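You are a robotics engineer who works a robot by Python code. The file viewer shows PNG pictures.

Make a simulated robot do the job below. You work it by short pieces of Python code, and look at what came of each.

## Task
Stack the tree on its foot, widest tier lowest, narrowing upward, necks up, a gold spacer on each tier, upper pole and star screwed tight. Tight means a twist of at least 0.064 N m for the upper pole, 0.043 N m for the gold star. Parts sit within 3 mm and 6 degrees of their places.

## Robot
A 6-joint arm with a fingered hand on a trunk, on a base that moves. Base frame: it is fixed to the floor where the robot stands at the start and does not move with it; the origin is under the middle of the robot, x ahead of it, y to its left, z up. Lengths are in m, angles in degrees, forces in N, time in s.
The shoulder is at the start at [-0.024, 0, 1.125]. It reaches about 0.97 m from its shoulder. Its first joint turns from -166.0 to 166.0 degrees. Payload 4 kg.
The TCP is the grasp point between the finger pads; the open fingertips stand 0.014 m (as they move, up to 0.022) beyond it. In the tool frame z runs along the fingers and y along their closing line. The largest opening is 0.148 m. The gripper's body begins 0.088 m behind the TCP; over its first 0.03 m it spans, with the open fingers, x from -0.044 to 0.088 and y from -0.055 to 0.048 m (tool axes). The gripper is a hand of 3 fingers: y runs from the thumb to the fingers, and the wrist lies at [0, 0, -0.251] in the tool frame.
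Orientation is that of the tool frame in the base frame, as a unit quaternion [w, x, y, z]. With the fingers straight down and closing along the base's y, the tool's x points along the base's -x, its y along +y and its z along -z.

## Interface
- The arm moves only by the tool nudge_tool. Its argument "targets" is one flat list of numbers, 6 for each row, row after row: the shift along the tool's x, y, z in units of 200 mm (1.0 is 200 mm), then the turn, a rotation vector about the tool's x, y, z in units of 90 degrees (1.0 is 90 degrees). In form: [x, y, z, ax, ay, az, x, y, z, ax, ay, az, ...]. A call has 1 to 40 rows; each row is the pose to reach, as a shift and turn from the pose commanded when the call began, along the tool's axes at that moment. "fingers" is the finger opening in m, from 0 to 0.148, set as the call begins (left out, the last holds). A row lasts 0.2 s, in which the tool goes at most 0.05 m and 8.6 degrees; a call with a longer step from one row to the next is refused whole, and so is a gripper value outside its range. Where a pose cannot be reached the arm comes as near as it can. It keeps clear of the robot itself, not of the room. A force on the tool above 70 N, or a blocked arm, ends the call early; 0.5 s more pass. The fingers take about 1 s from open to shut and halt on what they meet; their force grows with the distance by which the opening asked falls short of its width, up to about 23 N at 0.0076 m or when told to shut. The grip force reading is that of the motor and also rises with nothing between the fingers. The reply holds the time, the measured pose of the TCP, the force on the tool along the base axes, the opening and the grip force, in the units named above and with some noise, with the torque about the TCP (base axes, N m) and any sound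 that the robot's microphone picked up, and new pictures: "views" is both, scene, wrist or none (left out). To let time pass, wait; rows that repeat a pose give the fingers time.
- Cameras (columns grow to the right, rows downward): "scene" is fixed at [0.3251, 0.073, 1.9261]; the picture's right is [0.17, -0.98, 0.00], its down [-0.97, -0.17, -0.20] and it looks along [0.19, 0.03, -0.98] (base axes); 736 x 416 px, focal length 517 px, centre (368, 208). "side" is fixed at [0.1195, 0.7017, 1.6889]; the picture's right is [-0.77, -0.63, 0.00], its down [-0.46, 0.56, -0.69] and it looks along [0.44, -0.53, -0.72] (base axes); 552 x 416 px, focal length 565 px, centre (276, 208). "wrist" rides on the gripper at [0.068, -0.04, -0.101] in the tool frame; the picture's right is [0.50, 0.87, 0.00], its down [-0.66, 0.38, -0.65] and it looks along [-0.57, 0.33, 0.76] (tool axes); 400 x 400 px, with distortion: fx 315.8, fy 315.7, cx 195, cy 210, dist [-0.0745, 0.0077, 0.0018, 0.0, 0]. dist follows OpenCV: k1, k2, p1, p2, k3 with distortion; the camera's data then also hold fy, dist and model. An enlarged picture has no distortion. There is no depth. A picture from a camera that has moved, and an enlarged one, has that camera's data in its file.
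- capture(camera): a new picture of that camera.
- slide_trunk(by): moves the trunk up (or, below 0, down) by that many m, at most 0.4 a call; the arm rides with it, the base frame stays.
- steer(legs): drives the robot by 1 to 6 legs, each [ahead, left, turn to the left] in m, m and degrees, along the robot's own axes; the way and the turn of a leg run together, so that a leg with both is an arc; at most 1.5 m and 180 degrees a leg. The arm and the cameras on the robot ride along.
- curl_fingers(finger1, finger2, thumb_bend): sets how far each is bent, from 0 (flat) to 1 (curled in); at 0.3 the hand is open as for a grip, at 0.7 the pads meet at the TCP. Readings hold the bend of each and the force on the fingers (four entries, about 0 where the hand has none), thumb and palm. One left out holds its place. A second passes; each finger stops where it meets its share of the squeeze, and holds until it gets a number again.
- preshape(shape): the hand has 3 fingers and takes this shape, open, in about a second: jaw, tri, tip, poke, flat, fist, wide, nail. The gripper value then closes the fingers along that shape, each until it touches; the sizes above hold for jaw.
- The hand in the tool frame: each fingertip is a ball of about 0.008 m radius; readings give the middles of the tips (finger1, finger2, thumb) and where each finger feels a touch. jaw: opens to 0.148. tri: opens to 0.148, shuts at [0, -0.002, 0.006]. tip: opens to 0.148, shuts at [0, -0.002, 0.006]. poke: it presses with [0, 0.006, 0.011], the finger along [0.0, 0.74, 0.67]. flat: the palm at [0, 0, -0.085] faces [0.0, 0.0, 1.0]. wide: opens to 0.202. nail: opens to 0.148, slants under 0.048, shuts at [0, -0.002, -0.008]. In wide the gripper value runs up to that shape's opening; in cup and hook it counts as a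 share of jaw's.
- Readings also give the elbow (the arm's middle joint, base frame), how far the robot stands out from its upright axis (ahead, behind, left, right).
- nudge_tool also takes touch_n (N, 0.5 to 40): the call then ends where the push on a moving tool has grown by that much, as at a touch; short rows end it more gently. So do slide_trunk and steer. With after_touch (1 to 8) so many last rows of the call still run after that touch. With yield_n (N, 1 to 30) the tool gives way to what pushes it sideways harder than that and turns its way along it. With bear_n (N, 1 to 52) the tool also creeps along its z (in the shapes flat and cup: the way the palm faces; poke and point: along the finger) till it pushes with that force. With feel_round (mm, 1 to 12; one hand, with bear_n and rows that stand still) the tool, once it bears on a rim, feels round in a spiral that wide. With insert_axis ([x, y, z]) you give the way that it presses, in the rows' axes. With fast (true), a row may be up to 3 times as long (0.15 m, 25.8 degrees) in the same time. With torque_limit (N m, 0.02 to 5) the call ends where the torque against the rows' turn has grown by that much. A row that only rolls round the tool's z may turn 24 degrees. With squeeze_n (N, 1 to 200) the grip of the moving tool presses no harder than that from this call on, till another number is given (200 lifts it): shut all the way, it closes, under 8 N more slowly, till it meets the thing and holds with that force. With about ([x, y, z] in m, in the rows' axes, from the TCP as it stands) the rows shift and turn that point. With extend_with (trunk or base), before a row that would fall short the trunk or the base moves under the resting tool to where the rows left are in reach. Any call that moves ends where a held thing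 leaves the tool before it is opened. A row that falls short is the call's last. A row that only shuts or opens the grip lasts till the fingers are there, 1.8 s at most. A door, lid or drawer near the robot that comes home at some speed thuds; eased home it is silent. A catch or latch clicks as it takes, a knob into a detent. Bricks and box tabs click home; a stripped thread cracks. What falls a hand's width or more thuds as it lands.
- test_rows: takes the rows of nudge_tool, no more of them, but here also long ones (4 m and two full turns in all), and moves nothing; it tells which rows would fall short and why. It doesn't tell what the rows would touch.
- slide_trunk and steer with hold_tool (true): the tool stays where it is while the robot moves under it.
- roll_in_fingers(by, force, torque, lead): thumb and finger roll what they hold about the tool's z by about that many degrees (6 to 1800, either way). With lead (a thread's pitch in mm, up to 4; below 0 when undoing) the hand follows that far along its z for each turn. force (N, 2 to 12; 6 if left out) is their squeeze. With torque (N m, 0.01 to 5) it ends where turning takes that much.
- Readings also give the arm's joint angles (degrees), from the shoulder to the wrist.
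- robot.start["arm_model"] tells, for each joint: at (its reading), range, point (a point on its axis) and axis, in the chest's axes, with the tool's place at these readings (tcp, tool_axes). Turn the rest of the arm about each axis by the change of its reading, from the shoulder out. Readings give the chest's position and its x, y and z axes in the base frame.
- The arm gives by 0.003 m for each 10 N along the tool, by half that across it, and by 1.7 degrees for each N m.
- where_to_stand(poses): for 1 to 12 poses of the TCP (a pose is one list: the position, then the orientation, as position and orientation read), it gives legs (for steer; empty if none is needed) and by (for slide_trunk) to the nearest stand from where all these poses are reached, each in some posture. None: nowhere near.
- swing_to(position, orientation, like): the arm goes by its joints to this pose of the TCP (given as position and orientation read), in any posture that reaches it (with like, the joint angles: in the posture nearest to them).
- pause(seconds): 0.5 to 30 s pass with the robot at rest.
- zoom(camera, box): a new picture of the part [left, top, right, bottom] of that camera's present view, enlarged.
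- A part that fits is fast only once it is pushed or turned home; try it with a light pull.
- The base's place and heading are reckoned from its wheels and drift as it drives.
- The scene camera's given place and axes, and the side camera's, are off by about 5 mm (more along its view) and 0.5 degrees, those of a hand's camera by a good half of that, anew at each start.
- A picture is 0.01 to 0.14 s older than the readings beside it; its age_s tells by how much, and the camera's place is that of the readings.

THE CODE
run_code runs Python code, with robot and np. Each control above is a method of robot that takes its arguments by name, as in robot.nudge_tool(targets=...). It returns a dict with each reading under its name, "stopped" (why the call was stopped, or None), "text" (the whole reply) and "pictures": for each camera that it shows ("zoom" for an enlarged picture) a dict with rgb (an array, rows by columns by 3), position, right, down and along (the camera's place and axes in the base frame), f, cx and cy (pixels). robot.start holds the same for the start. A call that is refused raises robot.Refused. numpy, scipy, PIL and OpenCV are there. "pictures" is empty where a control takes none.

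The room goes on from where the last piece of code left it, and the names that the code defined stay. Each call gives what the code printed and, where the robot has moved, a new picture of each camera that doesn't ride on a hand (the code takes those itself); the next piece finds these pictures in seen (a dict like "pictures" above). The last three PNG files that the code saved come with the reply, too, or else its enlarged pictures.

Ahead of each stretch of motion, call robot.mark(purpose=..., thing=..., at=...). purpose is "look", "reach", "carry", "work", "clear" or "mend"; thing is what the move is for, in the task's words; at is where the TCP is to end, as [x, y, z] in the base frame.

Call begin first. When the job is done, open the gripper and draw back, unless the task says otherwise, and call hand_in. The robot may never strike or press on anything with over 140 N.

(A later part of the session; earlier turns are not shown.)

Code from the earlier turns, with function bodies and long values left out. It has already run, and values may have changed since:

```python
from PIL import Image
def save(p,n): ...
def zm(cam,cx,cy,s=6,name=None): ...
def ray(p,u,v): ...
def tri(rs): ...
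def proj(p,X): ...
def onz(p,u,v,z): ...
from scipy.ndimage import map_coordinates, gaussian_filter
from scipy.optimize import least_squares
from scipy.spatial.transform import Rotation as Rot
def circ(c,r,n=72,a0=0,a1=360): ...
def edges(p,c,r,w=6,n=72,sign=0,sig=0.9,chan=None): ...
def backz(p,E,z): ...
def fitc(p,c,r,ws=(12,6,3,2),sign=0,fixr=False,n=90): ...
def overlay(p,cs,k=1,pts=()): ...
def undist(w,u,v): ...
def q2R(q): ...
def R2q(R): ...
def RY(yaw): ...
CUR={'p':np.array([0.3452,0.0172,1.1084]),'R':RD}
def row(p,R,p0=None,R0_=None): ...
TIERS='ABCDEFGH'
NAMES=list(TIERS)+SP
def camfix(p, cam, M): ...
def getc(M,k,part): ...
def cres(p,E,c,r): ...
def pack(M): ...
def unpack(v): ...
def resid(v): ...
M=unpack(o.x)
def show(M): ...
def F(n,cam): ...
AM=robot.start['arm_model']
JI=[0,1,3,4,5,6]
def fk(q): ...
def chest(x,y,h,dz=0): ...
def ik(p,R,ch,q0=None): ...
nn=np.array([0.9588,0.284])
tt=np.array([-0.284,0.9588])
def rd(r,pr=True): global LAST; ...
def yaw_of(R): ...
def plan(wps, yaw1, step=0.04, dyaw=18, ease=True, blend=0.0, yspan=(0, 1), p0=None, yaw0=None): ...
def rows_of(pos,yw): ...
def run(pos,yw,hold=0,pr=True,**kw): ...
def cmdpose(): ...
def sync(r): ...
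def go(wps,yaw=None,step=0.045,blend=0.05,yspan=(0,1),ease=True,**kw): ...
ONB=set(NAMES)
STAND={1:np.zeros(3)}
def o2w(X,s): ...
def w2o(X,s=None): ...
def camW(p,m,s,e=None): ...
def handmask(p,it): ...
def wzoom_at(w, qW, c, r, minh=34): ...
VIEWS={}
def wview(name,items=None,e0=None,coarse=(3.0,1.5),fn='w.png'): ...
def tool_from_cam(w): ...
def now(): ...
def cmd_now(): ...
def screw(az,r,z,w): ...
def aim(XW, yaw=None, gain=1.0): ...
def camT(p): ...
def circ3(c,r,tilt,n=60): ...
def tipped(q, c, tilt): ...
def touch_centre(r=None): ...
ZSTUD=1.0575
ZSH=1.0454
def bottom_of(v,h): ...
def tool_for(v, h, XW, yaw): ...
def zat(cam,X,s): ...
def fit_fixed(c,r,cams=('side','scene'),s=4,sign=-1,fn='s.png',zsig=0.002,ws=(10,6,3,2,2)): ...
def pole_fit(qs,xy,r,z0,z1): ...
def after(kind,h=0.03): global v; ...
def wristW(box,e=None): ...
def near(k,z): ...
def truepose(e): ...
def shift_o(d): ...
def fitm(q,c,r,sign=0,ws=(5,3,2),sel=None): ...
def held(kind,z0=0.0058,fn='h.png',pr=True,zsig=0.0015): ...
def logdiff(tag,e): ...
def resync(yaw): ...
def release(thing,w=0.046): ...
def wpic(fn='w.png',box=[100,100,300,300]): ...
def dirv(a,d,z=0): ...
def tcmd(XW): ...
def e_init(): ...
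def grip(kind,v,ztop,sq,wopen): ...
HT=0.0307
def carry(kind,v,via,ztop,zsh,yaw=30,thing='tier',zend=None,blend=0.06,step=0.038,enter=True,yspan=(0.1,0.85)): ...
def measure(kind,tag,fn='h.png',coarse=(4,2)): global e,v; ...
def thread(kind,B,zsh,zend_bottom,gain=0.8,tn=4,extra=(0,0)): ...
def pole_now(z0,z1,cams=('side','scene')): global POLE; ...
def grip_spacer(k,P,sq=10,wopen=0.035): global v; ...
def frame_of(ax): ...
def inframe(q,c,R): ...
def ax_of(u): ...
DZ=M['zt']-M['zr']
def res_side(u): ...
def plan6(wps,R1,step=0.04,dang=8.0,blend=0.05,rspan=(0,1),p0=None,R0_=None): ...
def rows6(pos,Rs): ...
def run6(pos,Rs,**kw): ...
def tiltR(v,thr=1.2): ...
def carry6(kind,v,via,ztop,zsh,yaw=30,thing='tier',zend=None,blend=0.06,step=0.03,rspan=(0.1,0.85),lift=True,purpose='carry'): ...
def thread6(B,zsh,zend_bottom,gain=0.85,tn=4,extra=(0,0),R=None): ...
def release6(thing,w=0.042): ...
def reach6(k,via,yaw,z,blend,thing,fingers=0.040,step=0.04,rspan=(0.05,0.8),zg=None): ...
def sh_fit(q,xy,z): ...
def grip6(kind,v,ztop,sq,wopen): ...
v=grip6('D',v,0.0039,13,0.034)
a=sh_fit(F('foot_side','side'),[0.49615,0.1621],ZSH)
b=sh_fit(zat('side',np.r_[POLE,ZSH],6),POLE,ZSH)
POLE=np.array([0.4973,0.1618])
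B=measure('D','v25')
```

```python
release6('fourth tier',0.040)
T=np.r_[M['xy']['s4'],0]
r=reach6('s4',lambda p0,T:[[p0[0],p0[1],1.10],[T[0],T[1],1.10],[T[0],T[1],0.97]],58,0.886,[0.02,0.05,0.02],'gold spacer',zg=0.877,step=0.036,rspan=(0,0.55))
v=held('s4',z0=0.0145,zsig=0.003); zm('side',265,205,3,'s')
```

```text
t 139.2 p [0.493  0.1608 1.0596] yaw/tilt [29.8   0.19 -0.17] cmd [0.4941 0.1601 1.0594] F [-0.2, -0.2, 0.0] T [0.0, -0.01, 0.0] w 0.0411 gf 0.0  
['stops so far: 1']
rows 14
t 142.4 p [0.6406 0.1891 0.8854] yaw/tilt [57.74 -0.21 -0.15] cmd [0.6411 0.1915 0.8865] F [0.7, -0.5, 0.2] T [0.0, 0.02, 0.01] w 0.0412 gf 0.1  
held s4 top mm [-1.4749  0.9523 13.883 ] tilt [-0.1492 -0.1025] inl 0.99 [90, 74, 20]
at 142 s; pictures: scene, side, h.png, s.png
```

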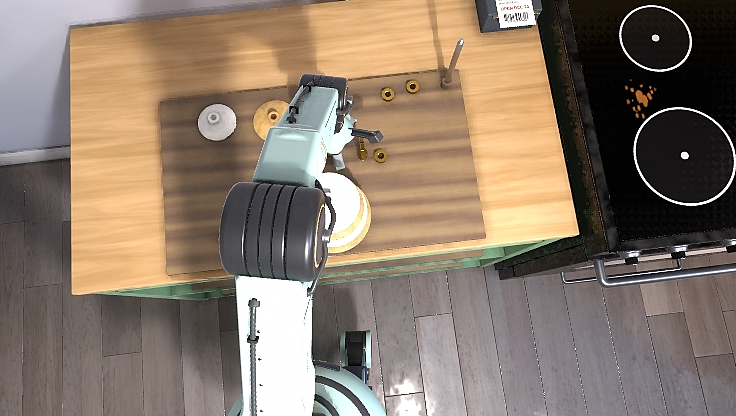

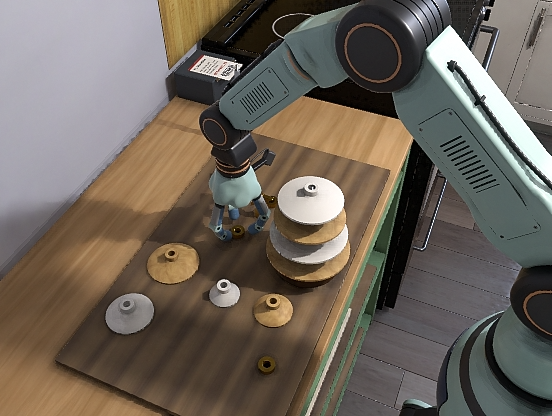

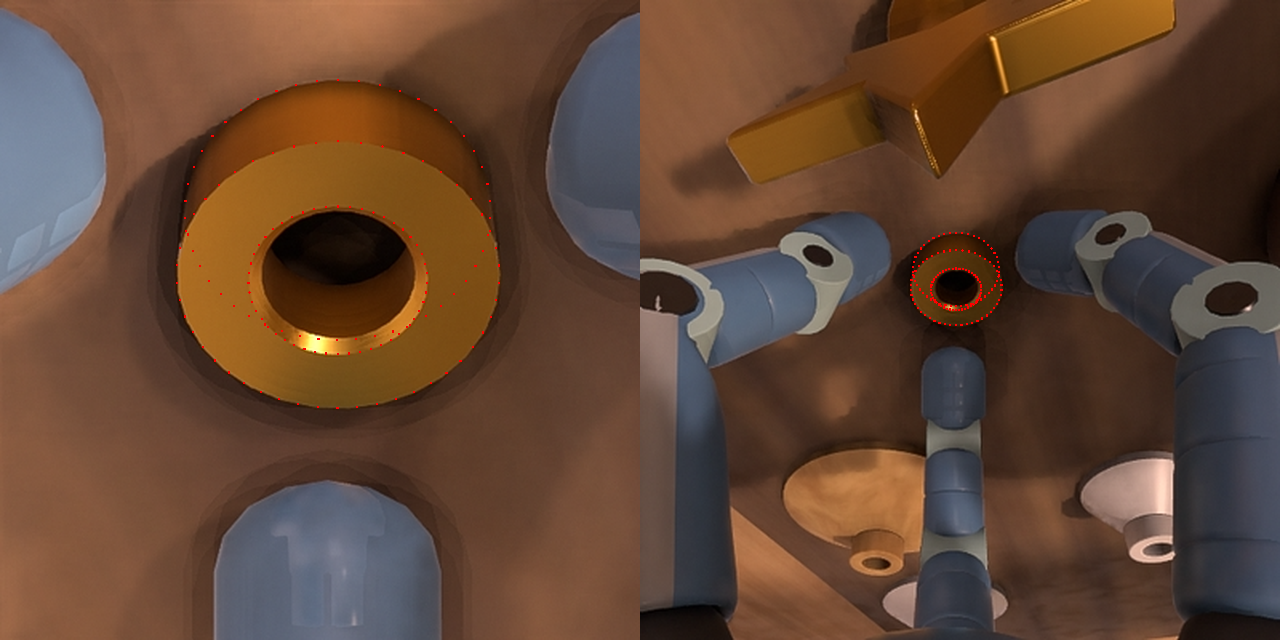

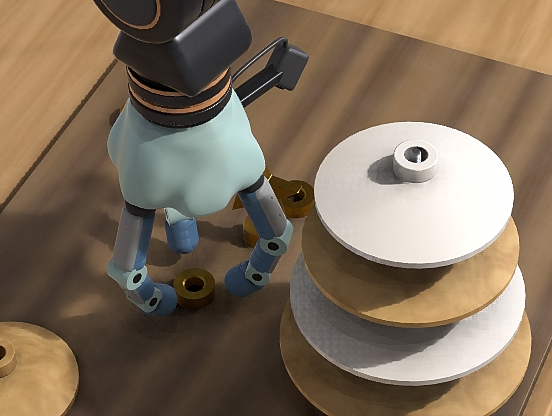

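```python
v=grip6('s4',v,0.0048,10,0.035)
c=fit_fixed(np.r_[POLE,1.028],0.055,sign=-1,fn=None); c2=fit_fixed(np.r_[POLE,c[2]+DZ],0.012,cams=('side',),s=6,sign=0,zsig=0.0003,ws=(5,3,2),fn='s.png')
```

```text
t 143.3 p [0.6406 0.1919 0.8783] yaw/tilt [57.74 -0.21 -0.15] cmd [0.6411 0.1932 0.8779] F [-0.7, -0.5, -0.4] T [0.0, 0.03, 0.02] w 0.0339 gf 0.1  
held s4 top mm [-0.1778 -1.7015  6.265 ] tilt [-0.2709 -0.1097] inl 0.99 [61, 74, 20]
t 144.5 p [0.642  0.1921 0.8775] yaw/tilt [57.74 -0.21 -0.15] cmd [0.6422 0.1927 0.8765] F [0.4, -0.1, -1.3] T [0.02, -0.03, -0.01] w 0.0221 gf 10.0  
{'finger forces': [9.2, 8.5, 0.0, 0.1, 8.3, 0.0], 'fingertips': [[0.0161, 0.0099, 0.0061], [-0.0157, 0.009, 0.0042], [-0.0004, -0.0164, 0.0055]], 'touch': [[0.0115, 0.006, 0.0051], [-0.011, 0.0068, 0.0049], [0.0001, -0.0119, 0.0039]], 'mean force': [-0.41, -0.28, 1.17]}
held s4 top mm [0.4116 0.7027 4.5856] tilt [-0.1549 -0.4453] inl 0.97 [49, 70, 17]
fixed fit [0.4971 0.1616 1.0281] [118, 62]
fixed fit [0.516  0.1348 1.0234] [97]
at 145 s; pictures: scene, side, h.png, s.png
```

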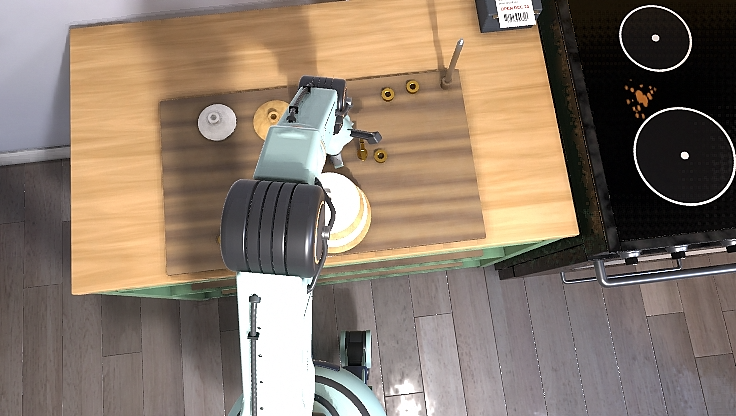

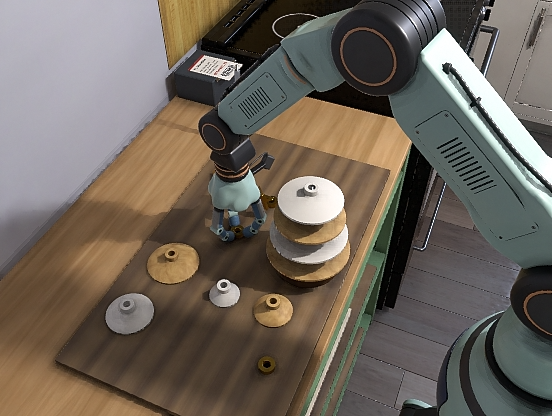

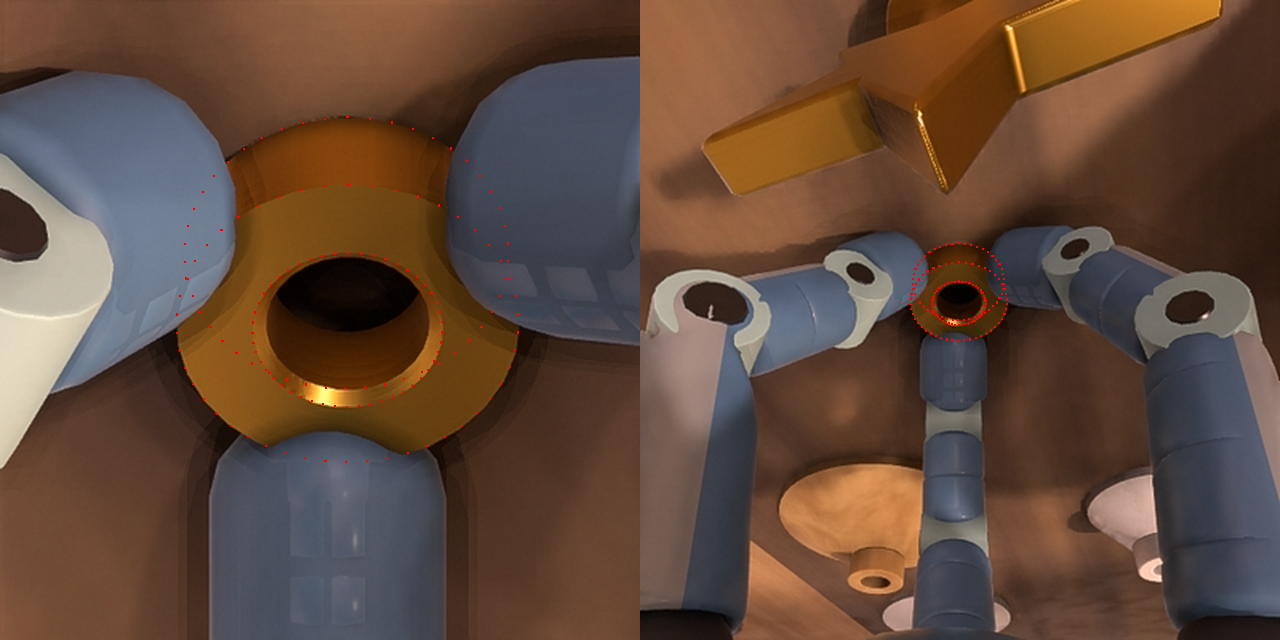

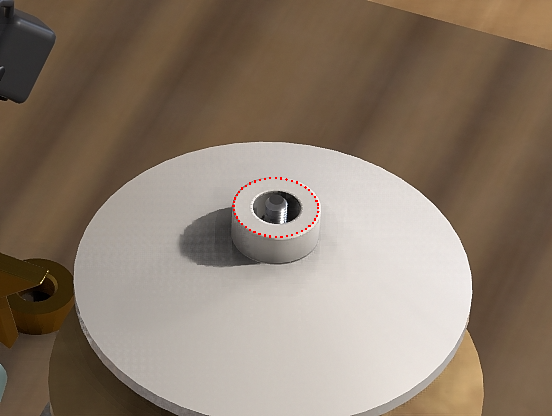

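```python
def carry_to(kind,v,via,zs,yaw,thing,zend,blend,step=0.033,rspan=(0.1,0.85),lift=True):
    h=HT if len(kind)==1 else 0.010
    R1=RY(yaw)*(tiltR(v).inv() if len(kind)==1 else tiltR(v,2.5).inv())
    Tt=lambda z:tcmd(np.r_[POLE,z])-R1.apply(bottom_of(v,h))
    T=Tt(zs[0]); p0=CUR['p'].copy()
    robot.mark(purpose='carry',thing=thing,at=[float(T[0]),float(T[1]),float(zend)])
    pre=[p0+[0,0,0.004],p0+[0,0,0.012]] if lift else []
    pos,Rs=plan6(via(p0,T)+[T],R1,step=step,blend=blend,rspan=rspan,p0=pre[-1] if lift else p0)
    pos=pre+pos+[Tt(z) for z in zs[1:]]; Rs=[CUR['R']]*len(pre)+Rs+[R1]*(len(zs)-1)
    txt=robot.test_rows(targets=rows6(pos,Rs))['text']; assert txt.startswith('every'),txt
    print('rows',len(pos)); r=run6(pos,Rs); ONB.discard(kind); return r
r=carry_to('s4',v,lambda p0,T:[np.r_[p0[:2],T[2]+0.012],T+[0,0,0.014]],[1.070,1.065,1.0615,1.0595],30,'gold spacer',1.07,[0.045,0.014],rspan=(0.4,0.95))
if not r['stopped']: B=measure('s4','v26')
```

```text
rows 19
t 148.8 p [0.4951 0.1593 1.0743] yaw/tilt [29.91 -0.28 -0.16] cmd [0.495  0.1596 1.0746] F [0.0, 1.0, -0.7] T [-0.03, 0.0, -0.01] w 0.0221 gf 9.9  
held s4 top mm [0.7017 0.6956 4.6433] tilt [ 0.2111 -1.0115] inl 0.99 [49, 78, 16]
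v26 e mm [-1.0736  0.6547 -0.8366] deg [-0.0571  0.064  -0.0815] ['Er37', 'Fr20', 's5t46']
v26 true-cmd mm [-0.35 -0.43 -0.23] now-cmd [ 0.75 -0.92  0.72] read-cmd [ 0.09 -0.29 -0.29] chest [0.0721, 0.1387, 1.1298]
bottom [0.4974 0.1614 1.0597] err mm [ 0.06 -0.43]
at 149 s; pictures: scene, side, h.png
```

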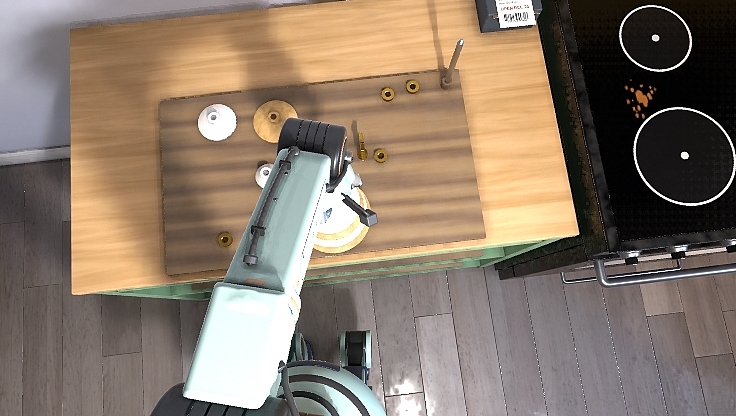

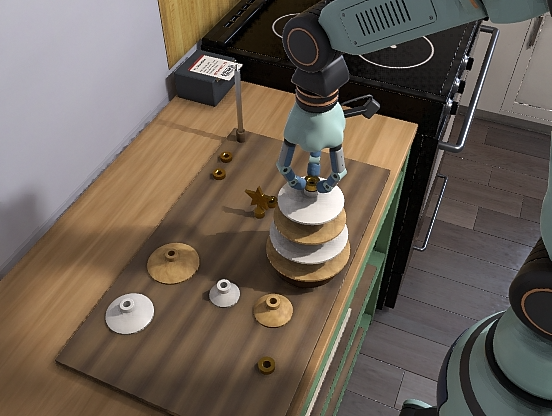

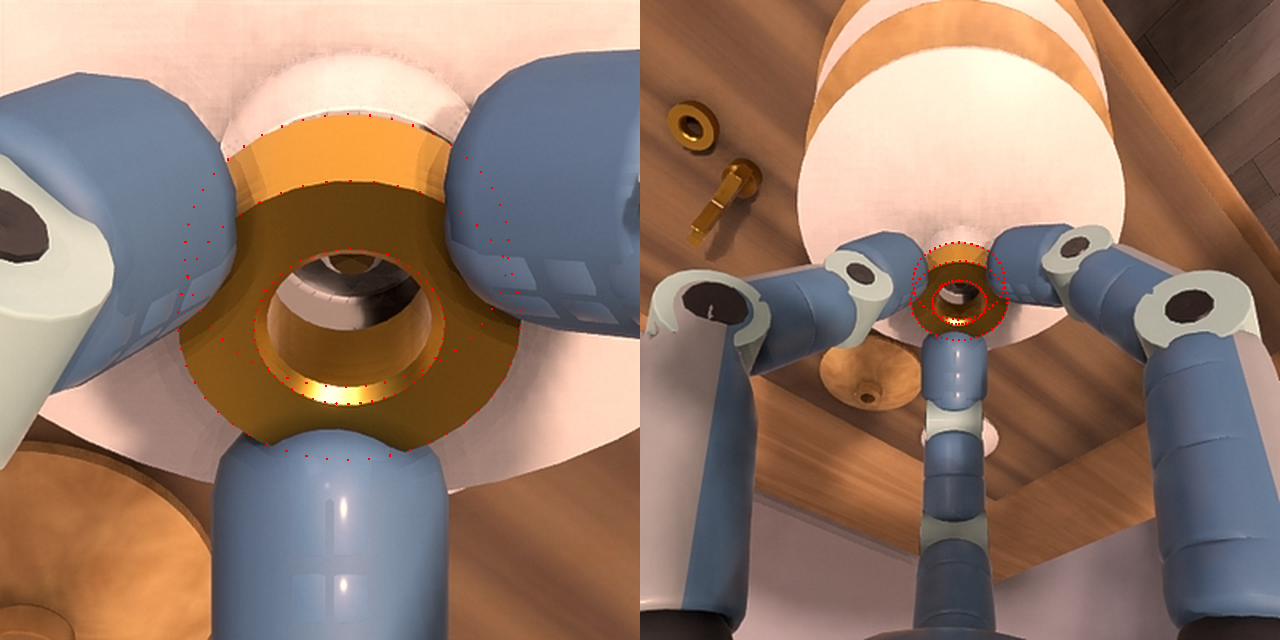

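```python
R=CUR['R']; p0=CUR['p']+[-0.0002,0.0002,0]
r=run6([p0+[0,0,z] for z in(-0.002,-0.0036,-0.0049)],[R]*3)
B=measure('s4','v27',fn=None)
release6('gold spacer',0.040)
B=measure('s4','v28'); zm('side',311,185,6,'s')
```

```text
t 149.7 p [0.4948 0.1602 1.0699] yaw/tilt [29.91 -0.28 -0.16] cmd [0.4948 0.1598 1.0697] F [0.0, 0.9, 2.6] T [0.03, 0.0, 0.01] w 0.0223 gf 9.9  
held s4 top mm [0.6224 0.7279 4.4536] tilt [-0.1017 -0.2152] inl 1.0 [48, 77, 19]
v27 e mm [-1.6316 -0.2733 -3.0748] deg [ 0.0369 -0.2491  0.1464] ['Er39', 'Fr20', 's5t45']
v27 true-cmd mm [-0.91 -1.43 -1.15] now-cmd [ 0.46 -1.32  1.7 ] read-cmd [-0.01  0.41  0.21] chest [0.072, 0.1387, 1.1298]
bottom [0.4966 0.1606 1.0541] err mm [-0.71 -1.15]
t 150.7 p [0.4945 0.1595 1.0701] yaw/tilt [29.91 -0.28 -0.16] cmd [0.4948 0.1598 1.0697] F [0.2, 0.8, 0.2] T [0.0, 0.02, 0.02] w 0.0409 gf 0.1  
['stops so far: 1']
held s4 top mm [0.406  0.6133 3.6668] tilt [-0.2154  0.0809] inl 1.0 [90, 71, 20]
v28 e mm [-1.0689  0.2854 -0.992 ] deg [ 0.0468  0.0343 -0.0028] ['Er43', 'Fr24', 'Et28', 's5t46']
v28 true-cmd mm [-0.17 -0.68 -0.18] now-cmd [ 0.96 -1.04  0.78] read-cmd [-0.31 -0.29  0.41] chest [0.0721, 0.1387, 1.1298]
bottom [0.4974 0.1614 1.0558] err mm [ 0.13 -0.43]
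at 151 s; pictures: scene, side, h.png, s.png
```

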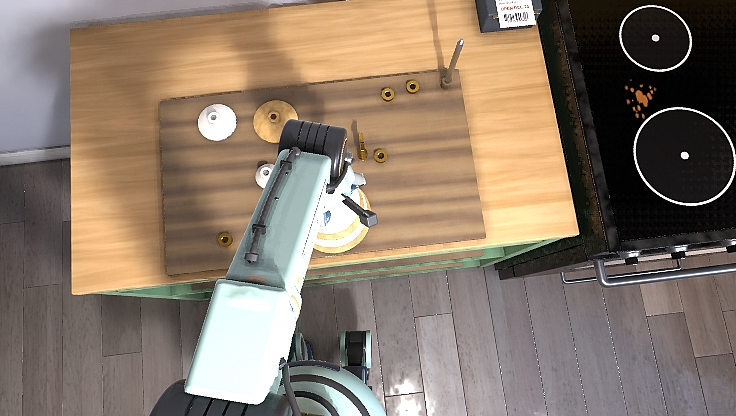

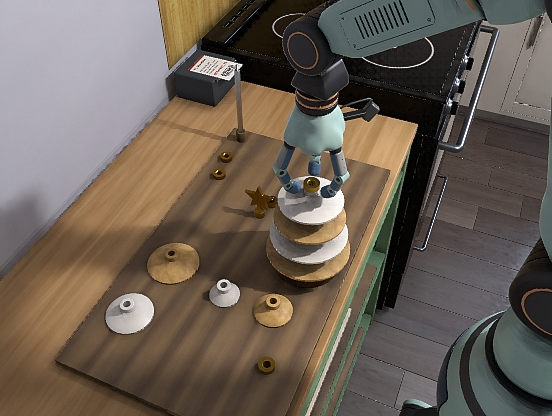

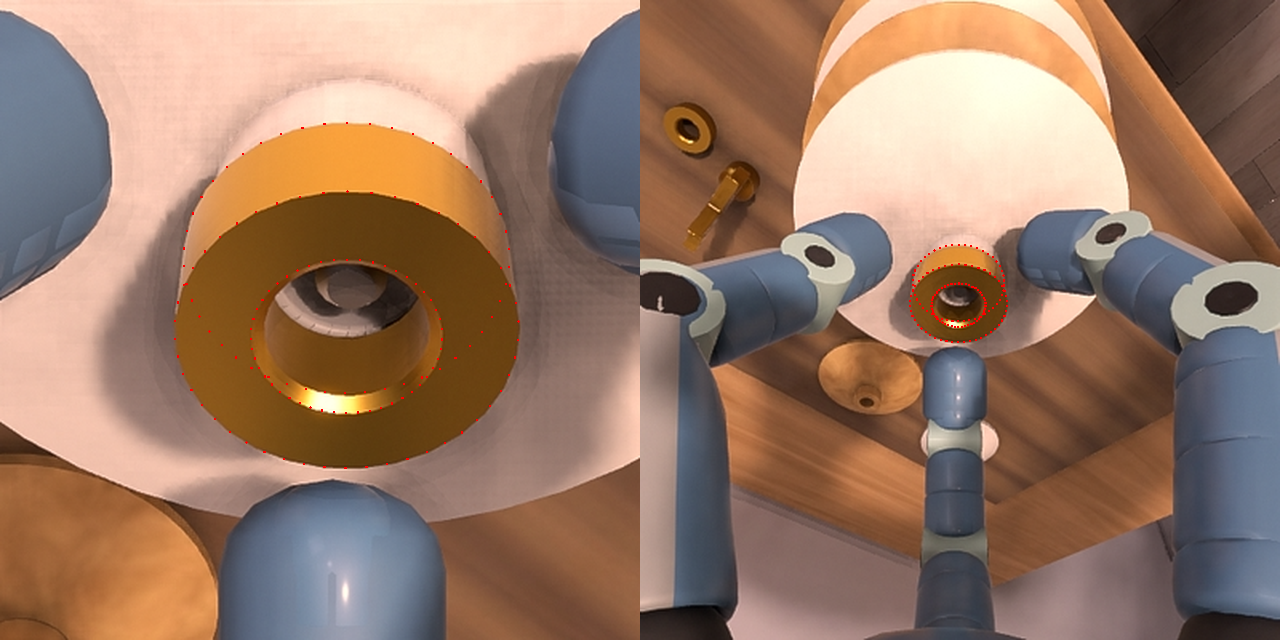

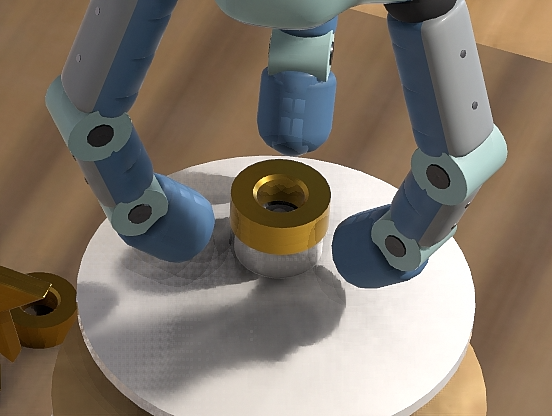

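```python
def joints_xyz(q,ch):
    Rr=np.eye(3); t=np.zeros(3); out={}
    for i in JI:
        a=np.array(AM['axis'][i]); a=a/np.linalg.norm(a); pt=np.array(AM['point'][i])
        out[i]=(ch[0]+ch[1]@(Rr@pt+t),ch[1]@Rr@a)
        Ri=Rot.from_rotvec(a*np.radians(q[i]-AM['at'][i])).as_matrix(); t=t+Rr@(pt-Ri@pt); Rr=Rr@Ri
    return out
def segd(P,a,b):
    d=b-a; u=np.clip((P-a)@d/(d@d),0,1); return np.linalg.norm(P-a-u[:,None]*d,axis=1)
def arm_clear(q,ch,ztop=1.242):
    J=joints_xyz(q,ch); P=np.array([[POLE[0],POLE[1],z] for z in np.linspace(1.0,ztop,30)]); rad=np.where(P[:,2]>1.229,0.004,0.014)
    sh,el,f0,wr=J[1][0],J[3][0],J[4][0],J[5][0]; ax=J[3][1]
    d=P-el; lat=d@ax; rr=np.linalg.norm(d-lat[:,None]*ax,axis=1)
    de=np.hypot(np.maximum(np.where(lat<0,-lat-0.075,lat-0.056),0),np.maximum(rr-0.067,0))
    return [round(float((x-rad).min()),3) for x in (segd(P,sh,el)-0.058,de,segd(P,el,f0)-0.05,segd(P,f0,wr)-0.045)]
items=[('pole',[.8334,-.0247,1.045],30),('E',np.r_[M['xy']['E'],.896],30),('F',np.r_[M['xy']['F'],.896],30),('G',np.r_[M['xy']['G'],.896],60),('H',np.r_[M['xy']['H'],.896],60),
       ('s2',np.r_[M['xy']['s2'],.877],30),('s5',np.r_[M['xy']['s5'],.877],15),('s7',np.r_[M['xy']['s7'],.877],30),('s8',np.r_[M['xy']['s8'],.877],30),('star',[.644,.128,.925],15),('top',[.497,.162,1.32],30)]
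for t,dz in((-0.04,0),(-0.07,0),(-0.04,0.04),(-0.07,0.04)):
    xy=0.163*nn+t*tt; ch=chest(xy[0],xy[1],13.5,dz); print('t',t,'dz',dz)
    for nm,p,y in items:
        q,er=ik(w2o(np.array(p)),RY(y),ch); print('  ',nm,np.round(q[JI]),round(er,1),arm_clear(q,ch) if nm!='top' else '')
```

```text
t -0.04 dz 0
   pole [  16.   52.   36.    2.   85. -123.] 0.0 [0.108, 0.103, 0.117, 0.161]
   E [-18.  46.  72.  -3.  54. -87.] 0.0 [0.042, 0.025, 0.013, 0.027]
   F [-28.  57.  52.  -4.  65. -77.] 0.0 [0.039, 0.017, 0.045, 0.085]
   G [ -27.   24.  119.   -7.   30. -103.] 0.0 [0.184, 0.162, 0.102, 0.046]
   H [ -24.   33.  100.   -5.   40. -109.] 0.0 [0.133, 0.108, 0.06, 0.038]
   s2 [-41.  30. 114. -10.  30. -57.] 0.0 [0.182, 0.147, 0.14, 0.13]
   s5 [  4.  33. 103.   1.  36. -96.] 0.0 [0.137, 0.112, 0.069, 0.05]
   s7 [   5.   51.   65.    1.   56. -112.] 0.0 [0.055, 0.036, 0.053, 0.077]
   s8 [  10.   55.   57.    1.   60. -117.] 0.0 [0.068, 0.064, 0.074, 0.11]
   star [ -1.  29. 101.  -0.  42. -91.] 0.0 [0.155, 0.139, 0.077, 0.034]
   top [-13.  -7.  84.  -2.  95. -94.] 0.0 
t -0.07 dz 0
   pole [  14.   49.   42.    2.   82. -121.] 0.0 [0.128, 0.117, 0.137, 0.174]
   E [-20.  48.  69.  -3.  56. -85.] 0.0 [0.035, 0.021, 0.002, 0.018]
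   F [-30.  60.  46.  -4.  68. -75.] 0.0 [0.024, 0.004, 0.03, 0.074]
   G [-31.  26. 116.  -7.  32. -99.] 0.0 [0.18, 0.157, 0.096, 0.041]
   H [ -27.   34.   98.   -5.   41. -106.] 0.0 [0.127, 0.104, 0.052, 0.032]
   s2 [-44.  32. 110. -10.  33. -55.] 0.0 [0.175, 0.137, 0.132, 0.124]
   s5 [  1.  33. 104.   0.  36. -92.] 0.0 [0.145, 0.119, 0.077, 0.056]
   s7 [   3.   50.   67.    0.   55. -109.] 0.0 [0.069, 0.049, 0.066, 0.086]
   s8 [   7.   54.   59.    1.   59. -114.] 0.0 [0.083, 0.078, 0.089, 0.119]
   star [ -4.  29. 102.  -1.  42. -87.] 0.0 [0.162, 0.143, 0.083, 0.039]
   top [-18.  -6.  83.  -2.  96. -89.] 0.0 
t -0.04 dz 0.04
   pole [  16.   52.   41.    2.   79. -123.] 0.0 [0.121, 0.106, 0.132, 0.174]
   E [-17.  50.  72.  -3.  51. -87.] 0.0 [0.051, 0.035, 0.027, 0.04]
   F [-27.  60.  52.  -4.  61. -77.] 0.0 [0.046, 0.018, 0.052, 0.091]
   G [ -27.   30.  119.   -8.   25. -102.] 0.0 [0.182, 0.161, 0.103, 0.047]
   H [ -23.   37.  100.   -5.   35. -109.] 0.0 [0.136, 0.113, 0.068, 0.046]
   s2 [-40.  35. 114. -11.  26. -56.] 0.0 [0.184, 0.151, 0.146, 0.134]
   s5 [  4.  38. 103.   1.  32. -96.] 0.0 [0.139, 0.115, 0.075, 0.055]
   s7 [   5.   55.   65.    1.   53. -112.] 0.0 [0.063, 0.039, 0.062, 0.085]
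   s8 [  10.   59.   57.    2.   57. -117.] 0.0 [0.073, 0.065, 0.08, 0.115]
   star [ -1.  33. 102.  -0.  38. -91.] 0.0 [0.159, 0.144, 0.085, 0.042]
   top [-13.  -7.  91.  -2.  89. -94.] 0.0 
t -0.07 dz 0.04
   pole [  14.   49.   47.    2.   77. -121.] 0.0 [0.141, 0.124, 0.153, 0.187]
   E [-20.  51.  69.  -3.  52. -85.] 0.0 [0.043, 0.03, 0.017, 0.032]
   F [-30.  63.  46.  -4.  65. -75.] 0.0 [0.028, 0.005, 0.034, 0.079]
   G [-31.  31. 116.  -9.  27. -98.] 0.0 [0.178, 0.157, 0.098, 0.043]
   H [ -26.   39.   98.   -6.   37. -106.] 0.0 [0.13, 0.109, 0.06, 0.039]
   s2 [-43.  37. 110. -11.  28. -54.] 0.0 [0.178, 0.142, 0.138, 0.129]
   s5 [  1.  38. 103.   0.  31. -92.] 0.0 [0.146, 0.122, 0.082, 0.061]
   s7 [   3.   54.   66.    0.   52. -109.] 0.0 [0.076, 0.052, 0.074, 0.093]
   s8 [   7.   57.   59.    1.   56. -114.] 0.0 [0.089, 0.078, 0.095, 0.125]
   star [ -4.  33. 102.  -1.  38. -87.] 0.0 [0.164, 0.148, 0.09, 0.045]
   top [-18.  -7.  90.  -2.  89. -89.] 0.0
at 151 s; pictures: none, as the robot has not moved
```

```python
robot.mark(purpose='clear',thing='gold spacer',at=[float(x) for x in CUR['p']+[0,0,0.035]])
p0=CUR['p'].copy(); r=run6([p0+[0,0,0.014],p0+[0,0,0.035]],[CUR['R']]*2)
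robot.mark(purpose='reach',thing='upper pole',at=[0.83,-0.025,1.0])
r=robot.slide_trunk(by=0.038); sync(r); rd(r); print(r['chest position'],r['chest axes'],r['trunk travel left (down, up)'])
r=robot.steer(legs=[[0.005,-0.134,0]]); sync(r); rd(r)
print(r['robot x, y, heading'],r['chest position'],r['chest axes'])
b=np.array(r['robot x, y, heading'][:2]); print(b@nn,b@tt)
STAND[2]=STAND[1].copy(); ST=2
CUR['p']=cmd_now()
e=wview('v29',coarse=(8,4,2))
```

```text
t 151.6 p [0.4936 0.1603 1.1046] yaw/tilt [29.91 -0.28 -0.16] cmd [0.4948 0.1598 1.1047] F [0.5, 0.1, -0.3] T [0.0, 0.02, -0.02] w 0.0411 gf 0.1  
t 152.7 p [0.4919 0.1582 1.1426] yaw/tilt [29.91 -0.17 -0.19] cmd [0.4919 0.1582 1.1426] F [0.4, 0.5, 0.9] T [-0.02, 0.0, 0.0] w 0.0411 gf 0.0  
[0.0874, 0.1424, 1.169] [[0.9696, 0.2331, -0.0738], [-0.2338, 0.9723, 0.0], [0.0717, 0.0173, 0.9973]] [-0.313, 0.004]
t 154.9 p [0.5303 0.0285 1.1424] yaw/tilt [29.8  -0.03 -0.11] cmd [0.5303 0.0285 1.1424] F [0.5, -0.3, -0.8] T [-0.02, -0.02, 0.01] w 0.0411 gf 0.0  
[0.1633, 0.0217, 13.4] [0.1254, 0.0129, 1.1681] [[0.9697, 0.2324, -0.0748], [-0.233, 0.9725, 0.0004], [0.0728, 0.017, 0.9972]]
0.16273484 -0.02557123999999999
v29 e mm [-1.6676 -1.1118  0.0286] deg [-0.1844  0.0865 -0.0615] ['Er19', 'Fr44', 's5t27', 's8t17']
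at 155 s; pictures: scene, side, w.png
```

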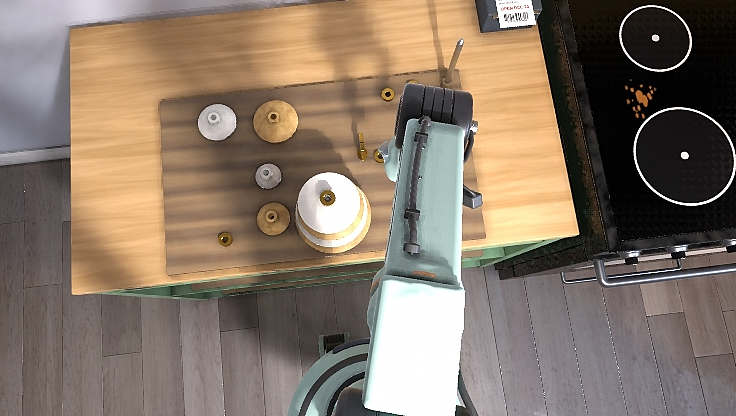

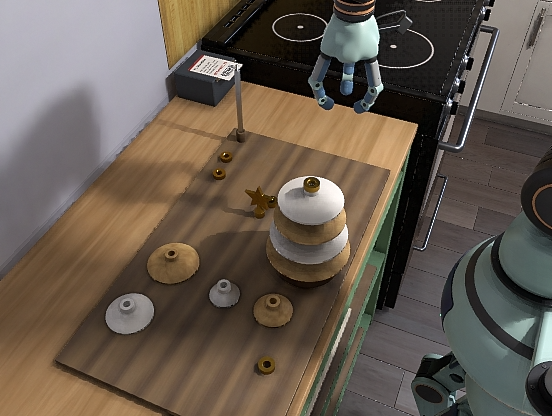

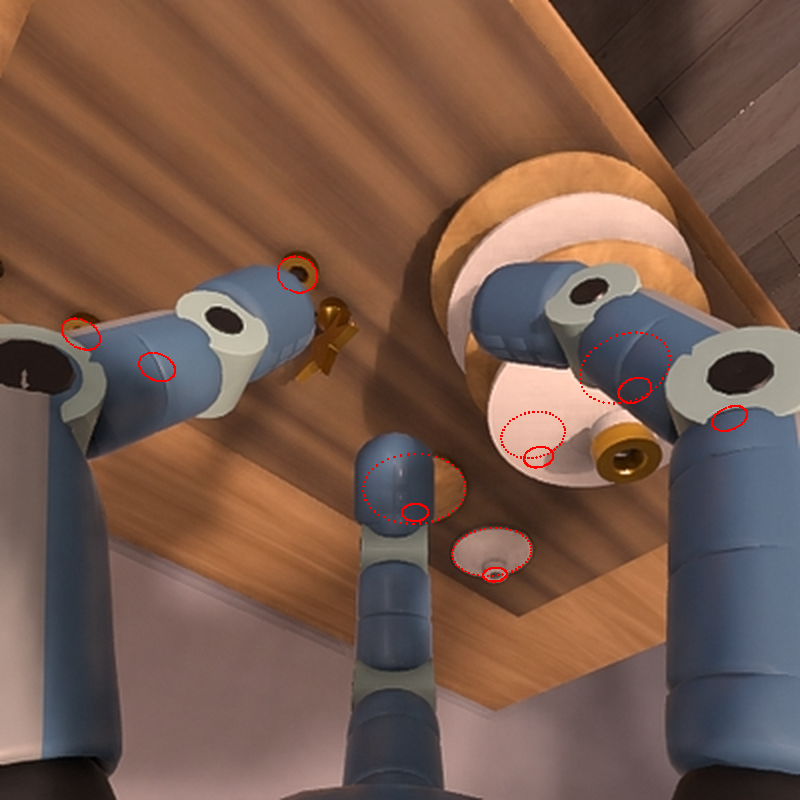

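```python
EXTRA={}
_getc=getc
def getc(M,k,part):
    if part=='x': return EXTRA[k]
    return _getc(M,k,part)
c=fit_fixed(np.r_[POLE,1.065],0.01345,s=6,sign=0,ws=(5,3,2,2),fn='s.png'); EXTRA['top4']=(c,0.01345); EXTRA['top4i']=(c,0.00748)
cD=fit_fixed(np.r_[POLE,1.028],0.055,s=6,sign=-1,ws=(5,3,2,2),fn=None); EXTRA['rimD']=(cD,0.055)
Image.fromarray(zat('scene',np.r_[POLE,1.06],6)['rgb'][108:308,268:468]).resize((800,800),Image.LANCZOS).save('s2.png')
def items_now(extra=()):
    return [(k,'rim') for k in TIERS if k in ONB]+[(k,'top') for k in NAMES if k in ONB]+[(k,'x') for k in extra]
e=wview('v29',items=items_now(['top4','rimD']),e0=e,coarse=(2,1.5),fn='w.png'); P,Rw=logdiff('stand2',e)
```

```text
fixed fit [0.4977 0.1617 1.0653] [76, 120]
fixed fit [0.497  0.1618 1.0283] [108, 82]
v29 e mm [-1.9849 -1.3142 -0.5752] deg [-0.1534  0.0145 -0.0524] ['Er18', 'Fr44', 's5t27', 's8t18', 'rimDx19']
stand2 true-cmd mm [ 0.11 -2.19 -0.06] now-cmd [ 2.07 -0.56  0.7 ] read-cmd [-0.5  -0.64 -0.21] chest [0.1254, 0.0129, 1.1681]
at 155 s; pictures: s.png, s2.png, w.png
```

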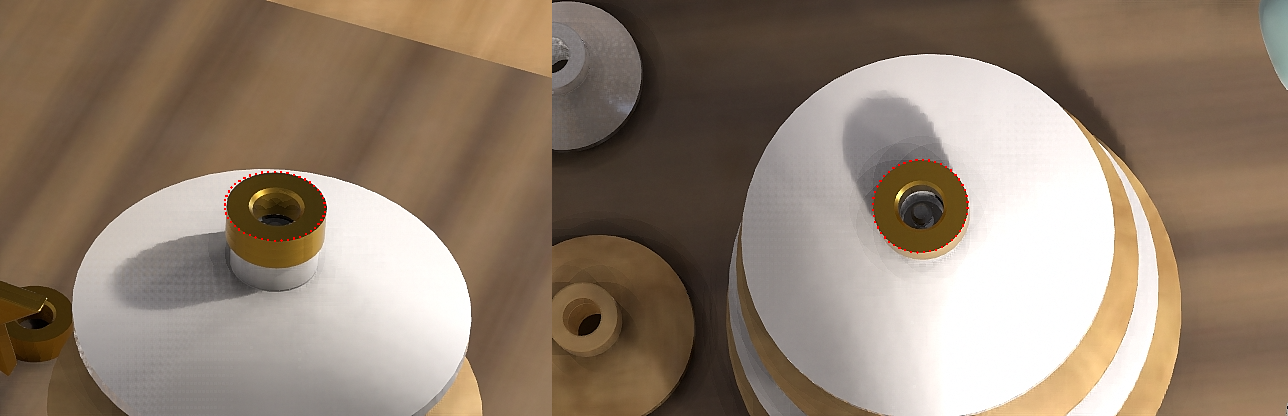

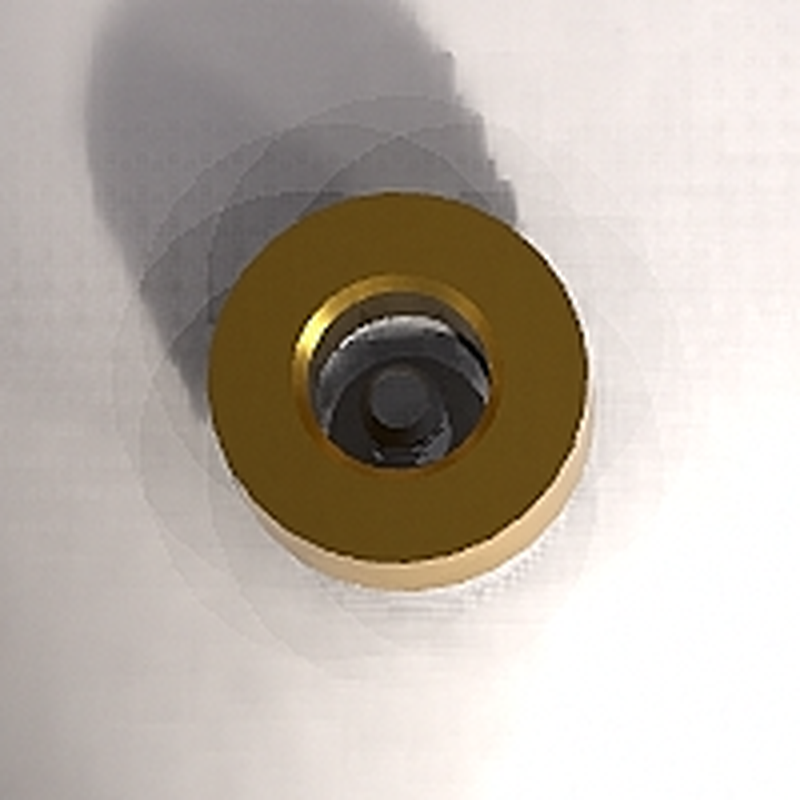

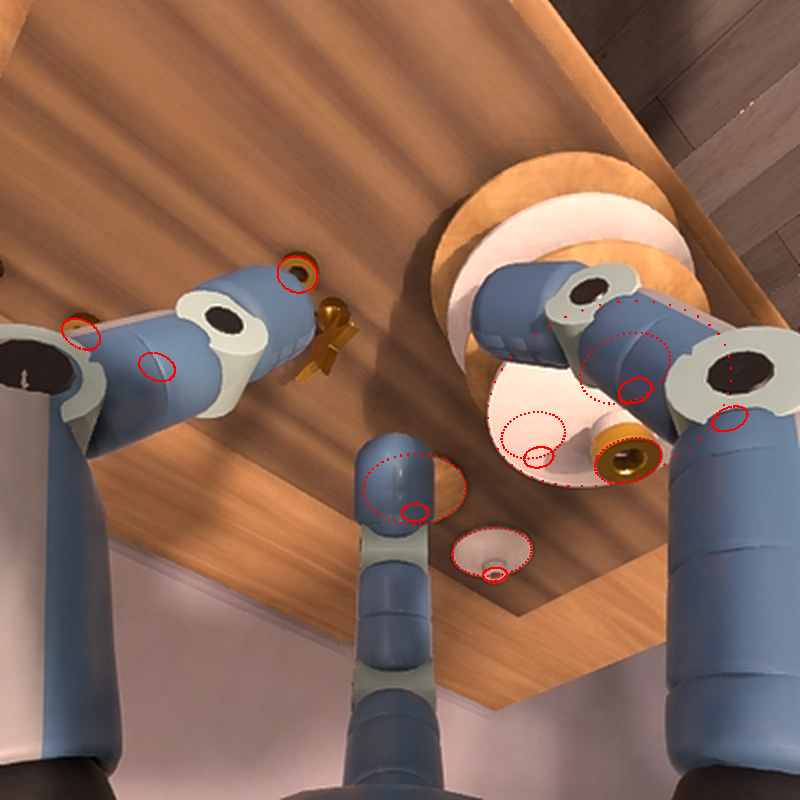

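```python
q=zat('scene',np.r_[POLE,1.06],6); print('stud',onz(q,268+400/4,108+398/4,ZSTUD), 'start',onz(F('foot_sc','scene'),336,114.5,ZSTUD))
STAND[2]=STAND[1]+[0.0009,-0.0017,-0.002]
UPXY=np.array([0.8334,-0.0247]); M['xy']['up']=UPXY
CUR['R']=q2R(LAST['orientation'])
r=reach6('up',lambda p0,T:[[T[0]-0.02,T[1],1.105]],30,1.075,[0.04],'upper pole',zg=1.005,fingers=0.038)
print(r['joint angles'])
def circ_tool(z0,r,box,c0=(0,0),fn='h.png',rng=0.008):
    q=camT(robot.zoom(camera='wrist',box=box)['pictures']['zoom'])
    g=np.sqrt(sum(gaussian_filter(q['rgb'][:,:,k].astype(float),1.2,order=o)**2 for k in range(3) for o in((0,1),(1,0)))); g=np.minimum(g,10); best=[]
    base=circ([0,0,0],r,36)
    for x in np.arange(-rng,rng,.0002):
        for y in np.arange(-rng,rng,.0002):
            U=proj(q,base+[x+c0[0],y+c0[1],z0]).astype(int).clip(0,399); best.append((g[U[:,1],U[:,0]].sum(),x+c0[0],y+c0[1]))
    c=np.r_[max(best)[1:],z0]
    if fn: Image.fromarray(overlay(q,[(c,r)],2)).save(fn)
    return c
c=circ_tool(CUR['p'][2]-0.0005-1.0448,0.0059,[150,120,240,210]); print(c*1000)
e=wview('v30',e0=e_init(),coarse=(4,2)); P,Rw=logdiff('up',e); print(P,UPXY,P+Rw.apply(c))
```

```text
stud [0.4979 0.1621 1.0575] start [0.4968 0.162  1.0575]
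rows 11
t 157.5 p [ 0.8301 -0.0219  1.0739] yaw/tilt [29.66  0.08 -0.14] cmd [ 0.8308 -0.0225  1.0755] F [-0.1, -0.2, 0.2] T [-0.06, 0.01, 0.02] w 0.0369 gf 0.0  
[17.3, 51.5, 0.0, 43.9, 1.2, 80.4, -123.8]
[ 0.2 -0.6 30.2]
v30 e mm [-1.0038  0.6957 -0.2431] deg [-0.0036  0.0292  0.1818] ['s8t46']
up true-cmd mm [-0.13  0.48 -0.23] now-cmd [ 1.14 -0.33  0.04] read-cmd [-0.7   0.58 -1.6 ] chest [0.1253, 0.0132, 1.1681]
[ 0.8338 -0.024   1.0753] [ 0.8334 -0.0247] [ 0.8339 -0.0247  1.0451]
at 157 s; pictures: scene, side, h.png, w.png
```

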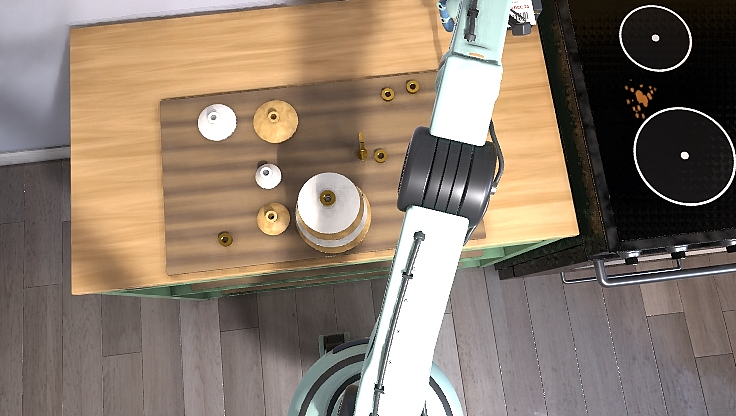

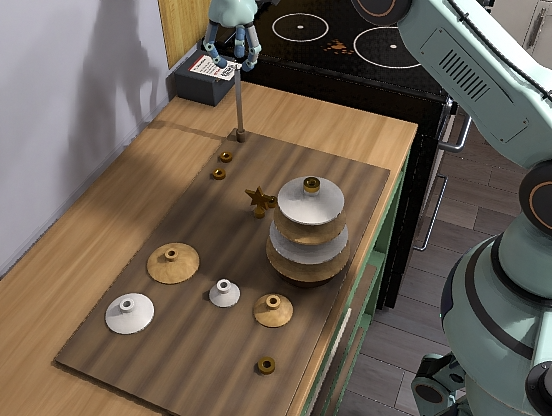

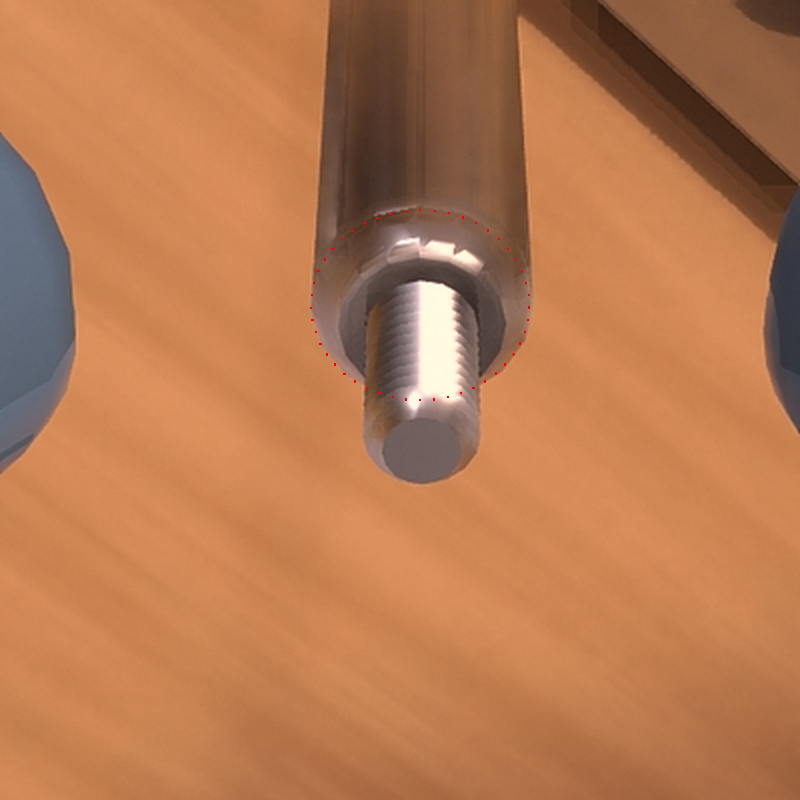

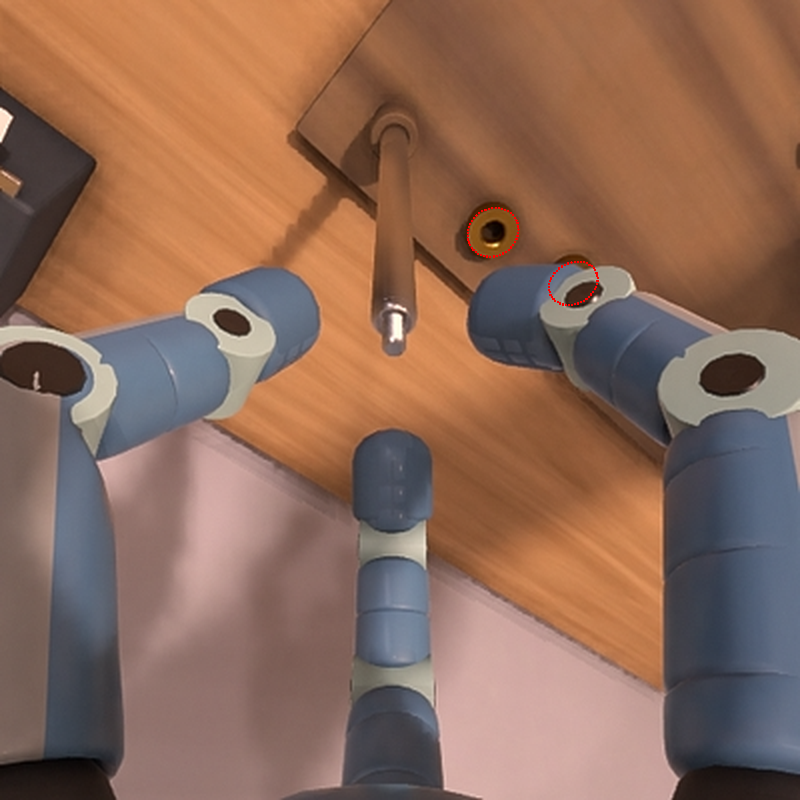

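```python
def line_edges(q,L,r,zs,w=0.0018):
    # outline points of a rod; L=(x,y,ax,ay,z0)
    if 'fl2' not in q: q['fl2']=gaussian_filter(q['rgb'].astype(float),(.8,.8,0))
    im=q['fl2']; out=[]; mk=q.get('mask')
    a=np.array([L[2],L[3],1.0]); a/=np.linalg.norm(a)
    for z in zs:
        c=np.array([L[0]+L[2]*(z-L[4]),L[1]+L[3]*(z-L[4]),z]); n=np.cross(a,c-q['position']); n/=np.linalg.norm(n)
        for sg in(1,-1):
            ts=np.linspace(r-w,r+w,41); U=proj(q,c+sg*ts[:,None]*n)
            if U.min()<1.5 or U[:,0].max()>im.shape[1]-2 or U[:,1].max()>im.shape[0]-2: continue
            V=np.stack([map_coordinates(im[:,:,k],[U[:,1]-.5,U[:,0]-.5],order=1) for k in range(3)],-1)
            g=gaussian_filter(np.linalg.norm(np.gradient(V,axis=0),axis=1),1.5); i=np.argmax(g)
            if 1<i<39 and (mk is None or not mk[int(U[i,1]),int(U[i,0])]): out.append((U[i,0],U[i,1],sg))
    return np.array(out).reshape(-1,3)
def line_res(q,E,L,r):
    a=np.array([L[2],L[3],1.0]); a/=np.linalg.norm(a)
    d=np.array(q['along'])+((E[:,0]-q['cx'])/q['f'])[:,None]*q['right']+((E[:,1]-q['cy'])/q['f'])[:,None]*q['down']
    n=np.cross(a,d); n/=np.linalg.norm(n,axis=1)[:,None]
    return (n@(q['position']-np.array([L[0],L[1],L[4]]))-E[:,2]*r)*1e3
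def line_fit(qz,L,r=0.00597,ws=(0.003,0.0018,0.001),fn=None):
    L=np.array(L,float)
    for w in ws:
        ob=[line_edges(q,L,r,zs,w) for q,zs in qz]
        o=least_squares(lambda u:np.concatenate([line_res(q,E,np.r_[u,L[4]],r) for (q,_),E in zip(qz,ob) if len(E)]),L[:4],x_scale=[1e-3,1e-3,1e-2,1e-2],loss='cauchy',f_scale=w*100); L[:4]=o.x
    print('line',L[:2],'at z',L[4],'lean deg',np.degrees(L[2:4]),'inl',[(int((abs(line_res(q,E,L,r))<.25).sum()),len(E)) for (q,_),E in zip(qz,ob) if len(E)])
    if fn: Image.fromarray(np.hstack([overlay(q,[],1,E[::3,:2])[:400] for (q,_),E in zip(qz,ob)])).save(fn)
    return L
T=CUR['p']+CUR['R'].apply([0.0006,-0.0007,0]); T[2]=1.0055; R=CUR['R']
pos,Rs=plan6([T],R,step=0.025); r=run6(pos,Rs,fingers=0.026)
e=wview('v31',e0=e_init(),coarse=(4,2),fn=None); P,Rw=logdiff('up',e)
qw=wristW([120,60,270,300],e); qw['mask']=handmask(qw,3)
L=line_fit([(qw,np.linspace(0.9,1.04,40)),(zat('side',np.r_[UPXY,0.93],6),np.linspace(0.895,0.96,25))],[UPXY[0],UPXY[1],0,0,1.0],fn='s.png'); print(P)
```

```text
t 158.6 p [ 0.8311 -0.021   1.0057] yaw/tilt [29.66 -0.03 -0.11] cmd [ 0.8306 -0.0234  1.0055] F [1.2, -0.4, -0.7] T [0.05, -0.01, 0.01] w 0.0253 gf 0.1  
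v31 e mm [-0.6434 -0.1234  0.2139] deg [0.023  0.0431 0.0476] []
up true-cmd mm [0.03 0.72 1.7 ] now-cmd [0.8  0.78 1.49] read-cmd [0.47 2.39 0.2 ] chest [0.1253, 0.0132, 1.1681]
line [ 0.834  -0.0255] at z 1.0 lean deg [ 0.0622 -0.1531] inl [(68, 76), (50, 50)]
[ 0.8338 -0.0247  1.0072]
at 159 s; pictures: scene, side, s.png
```

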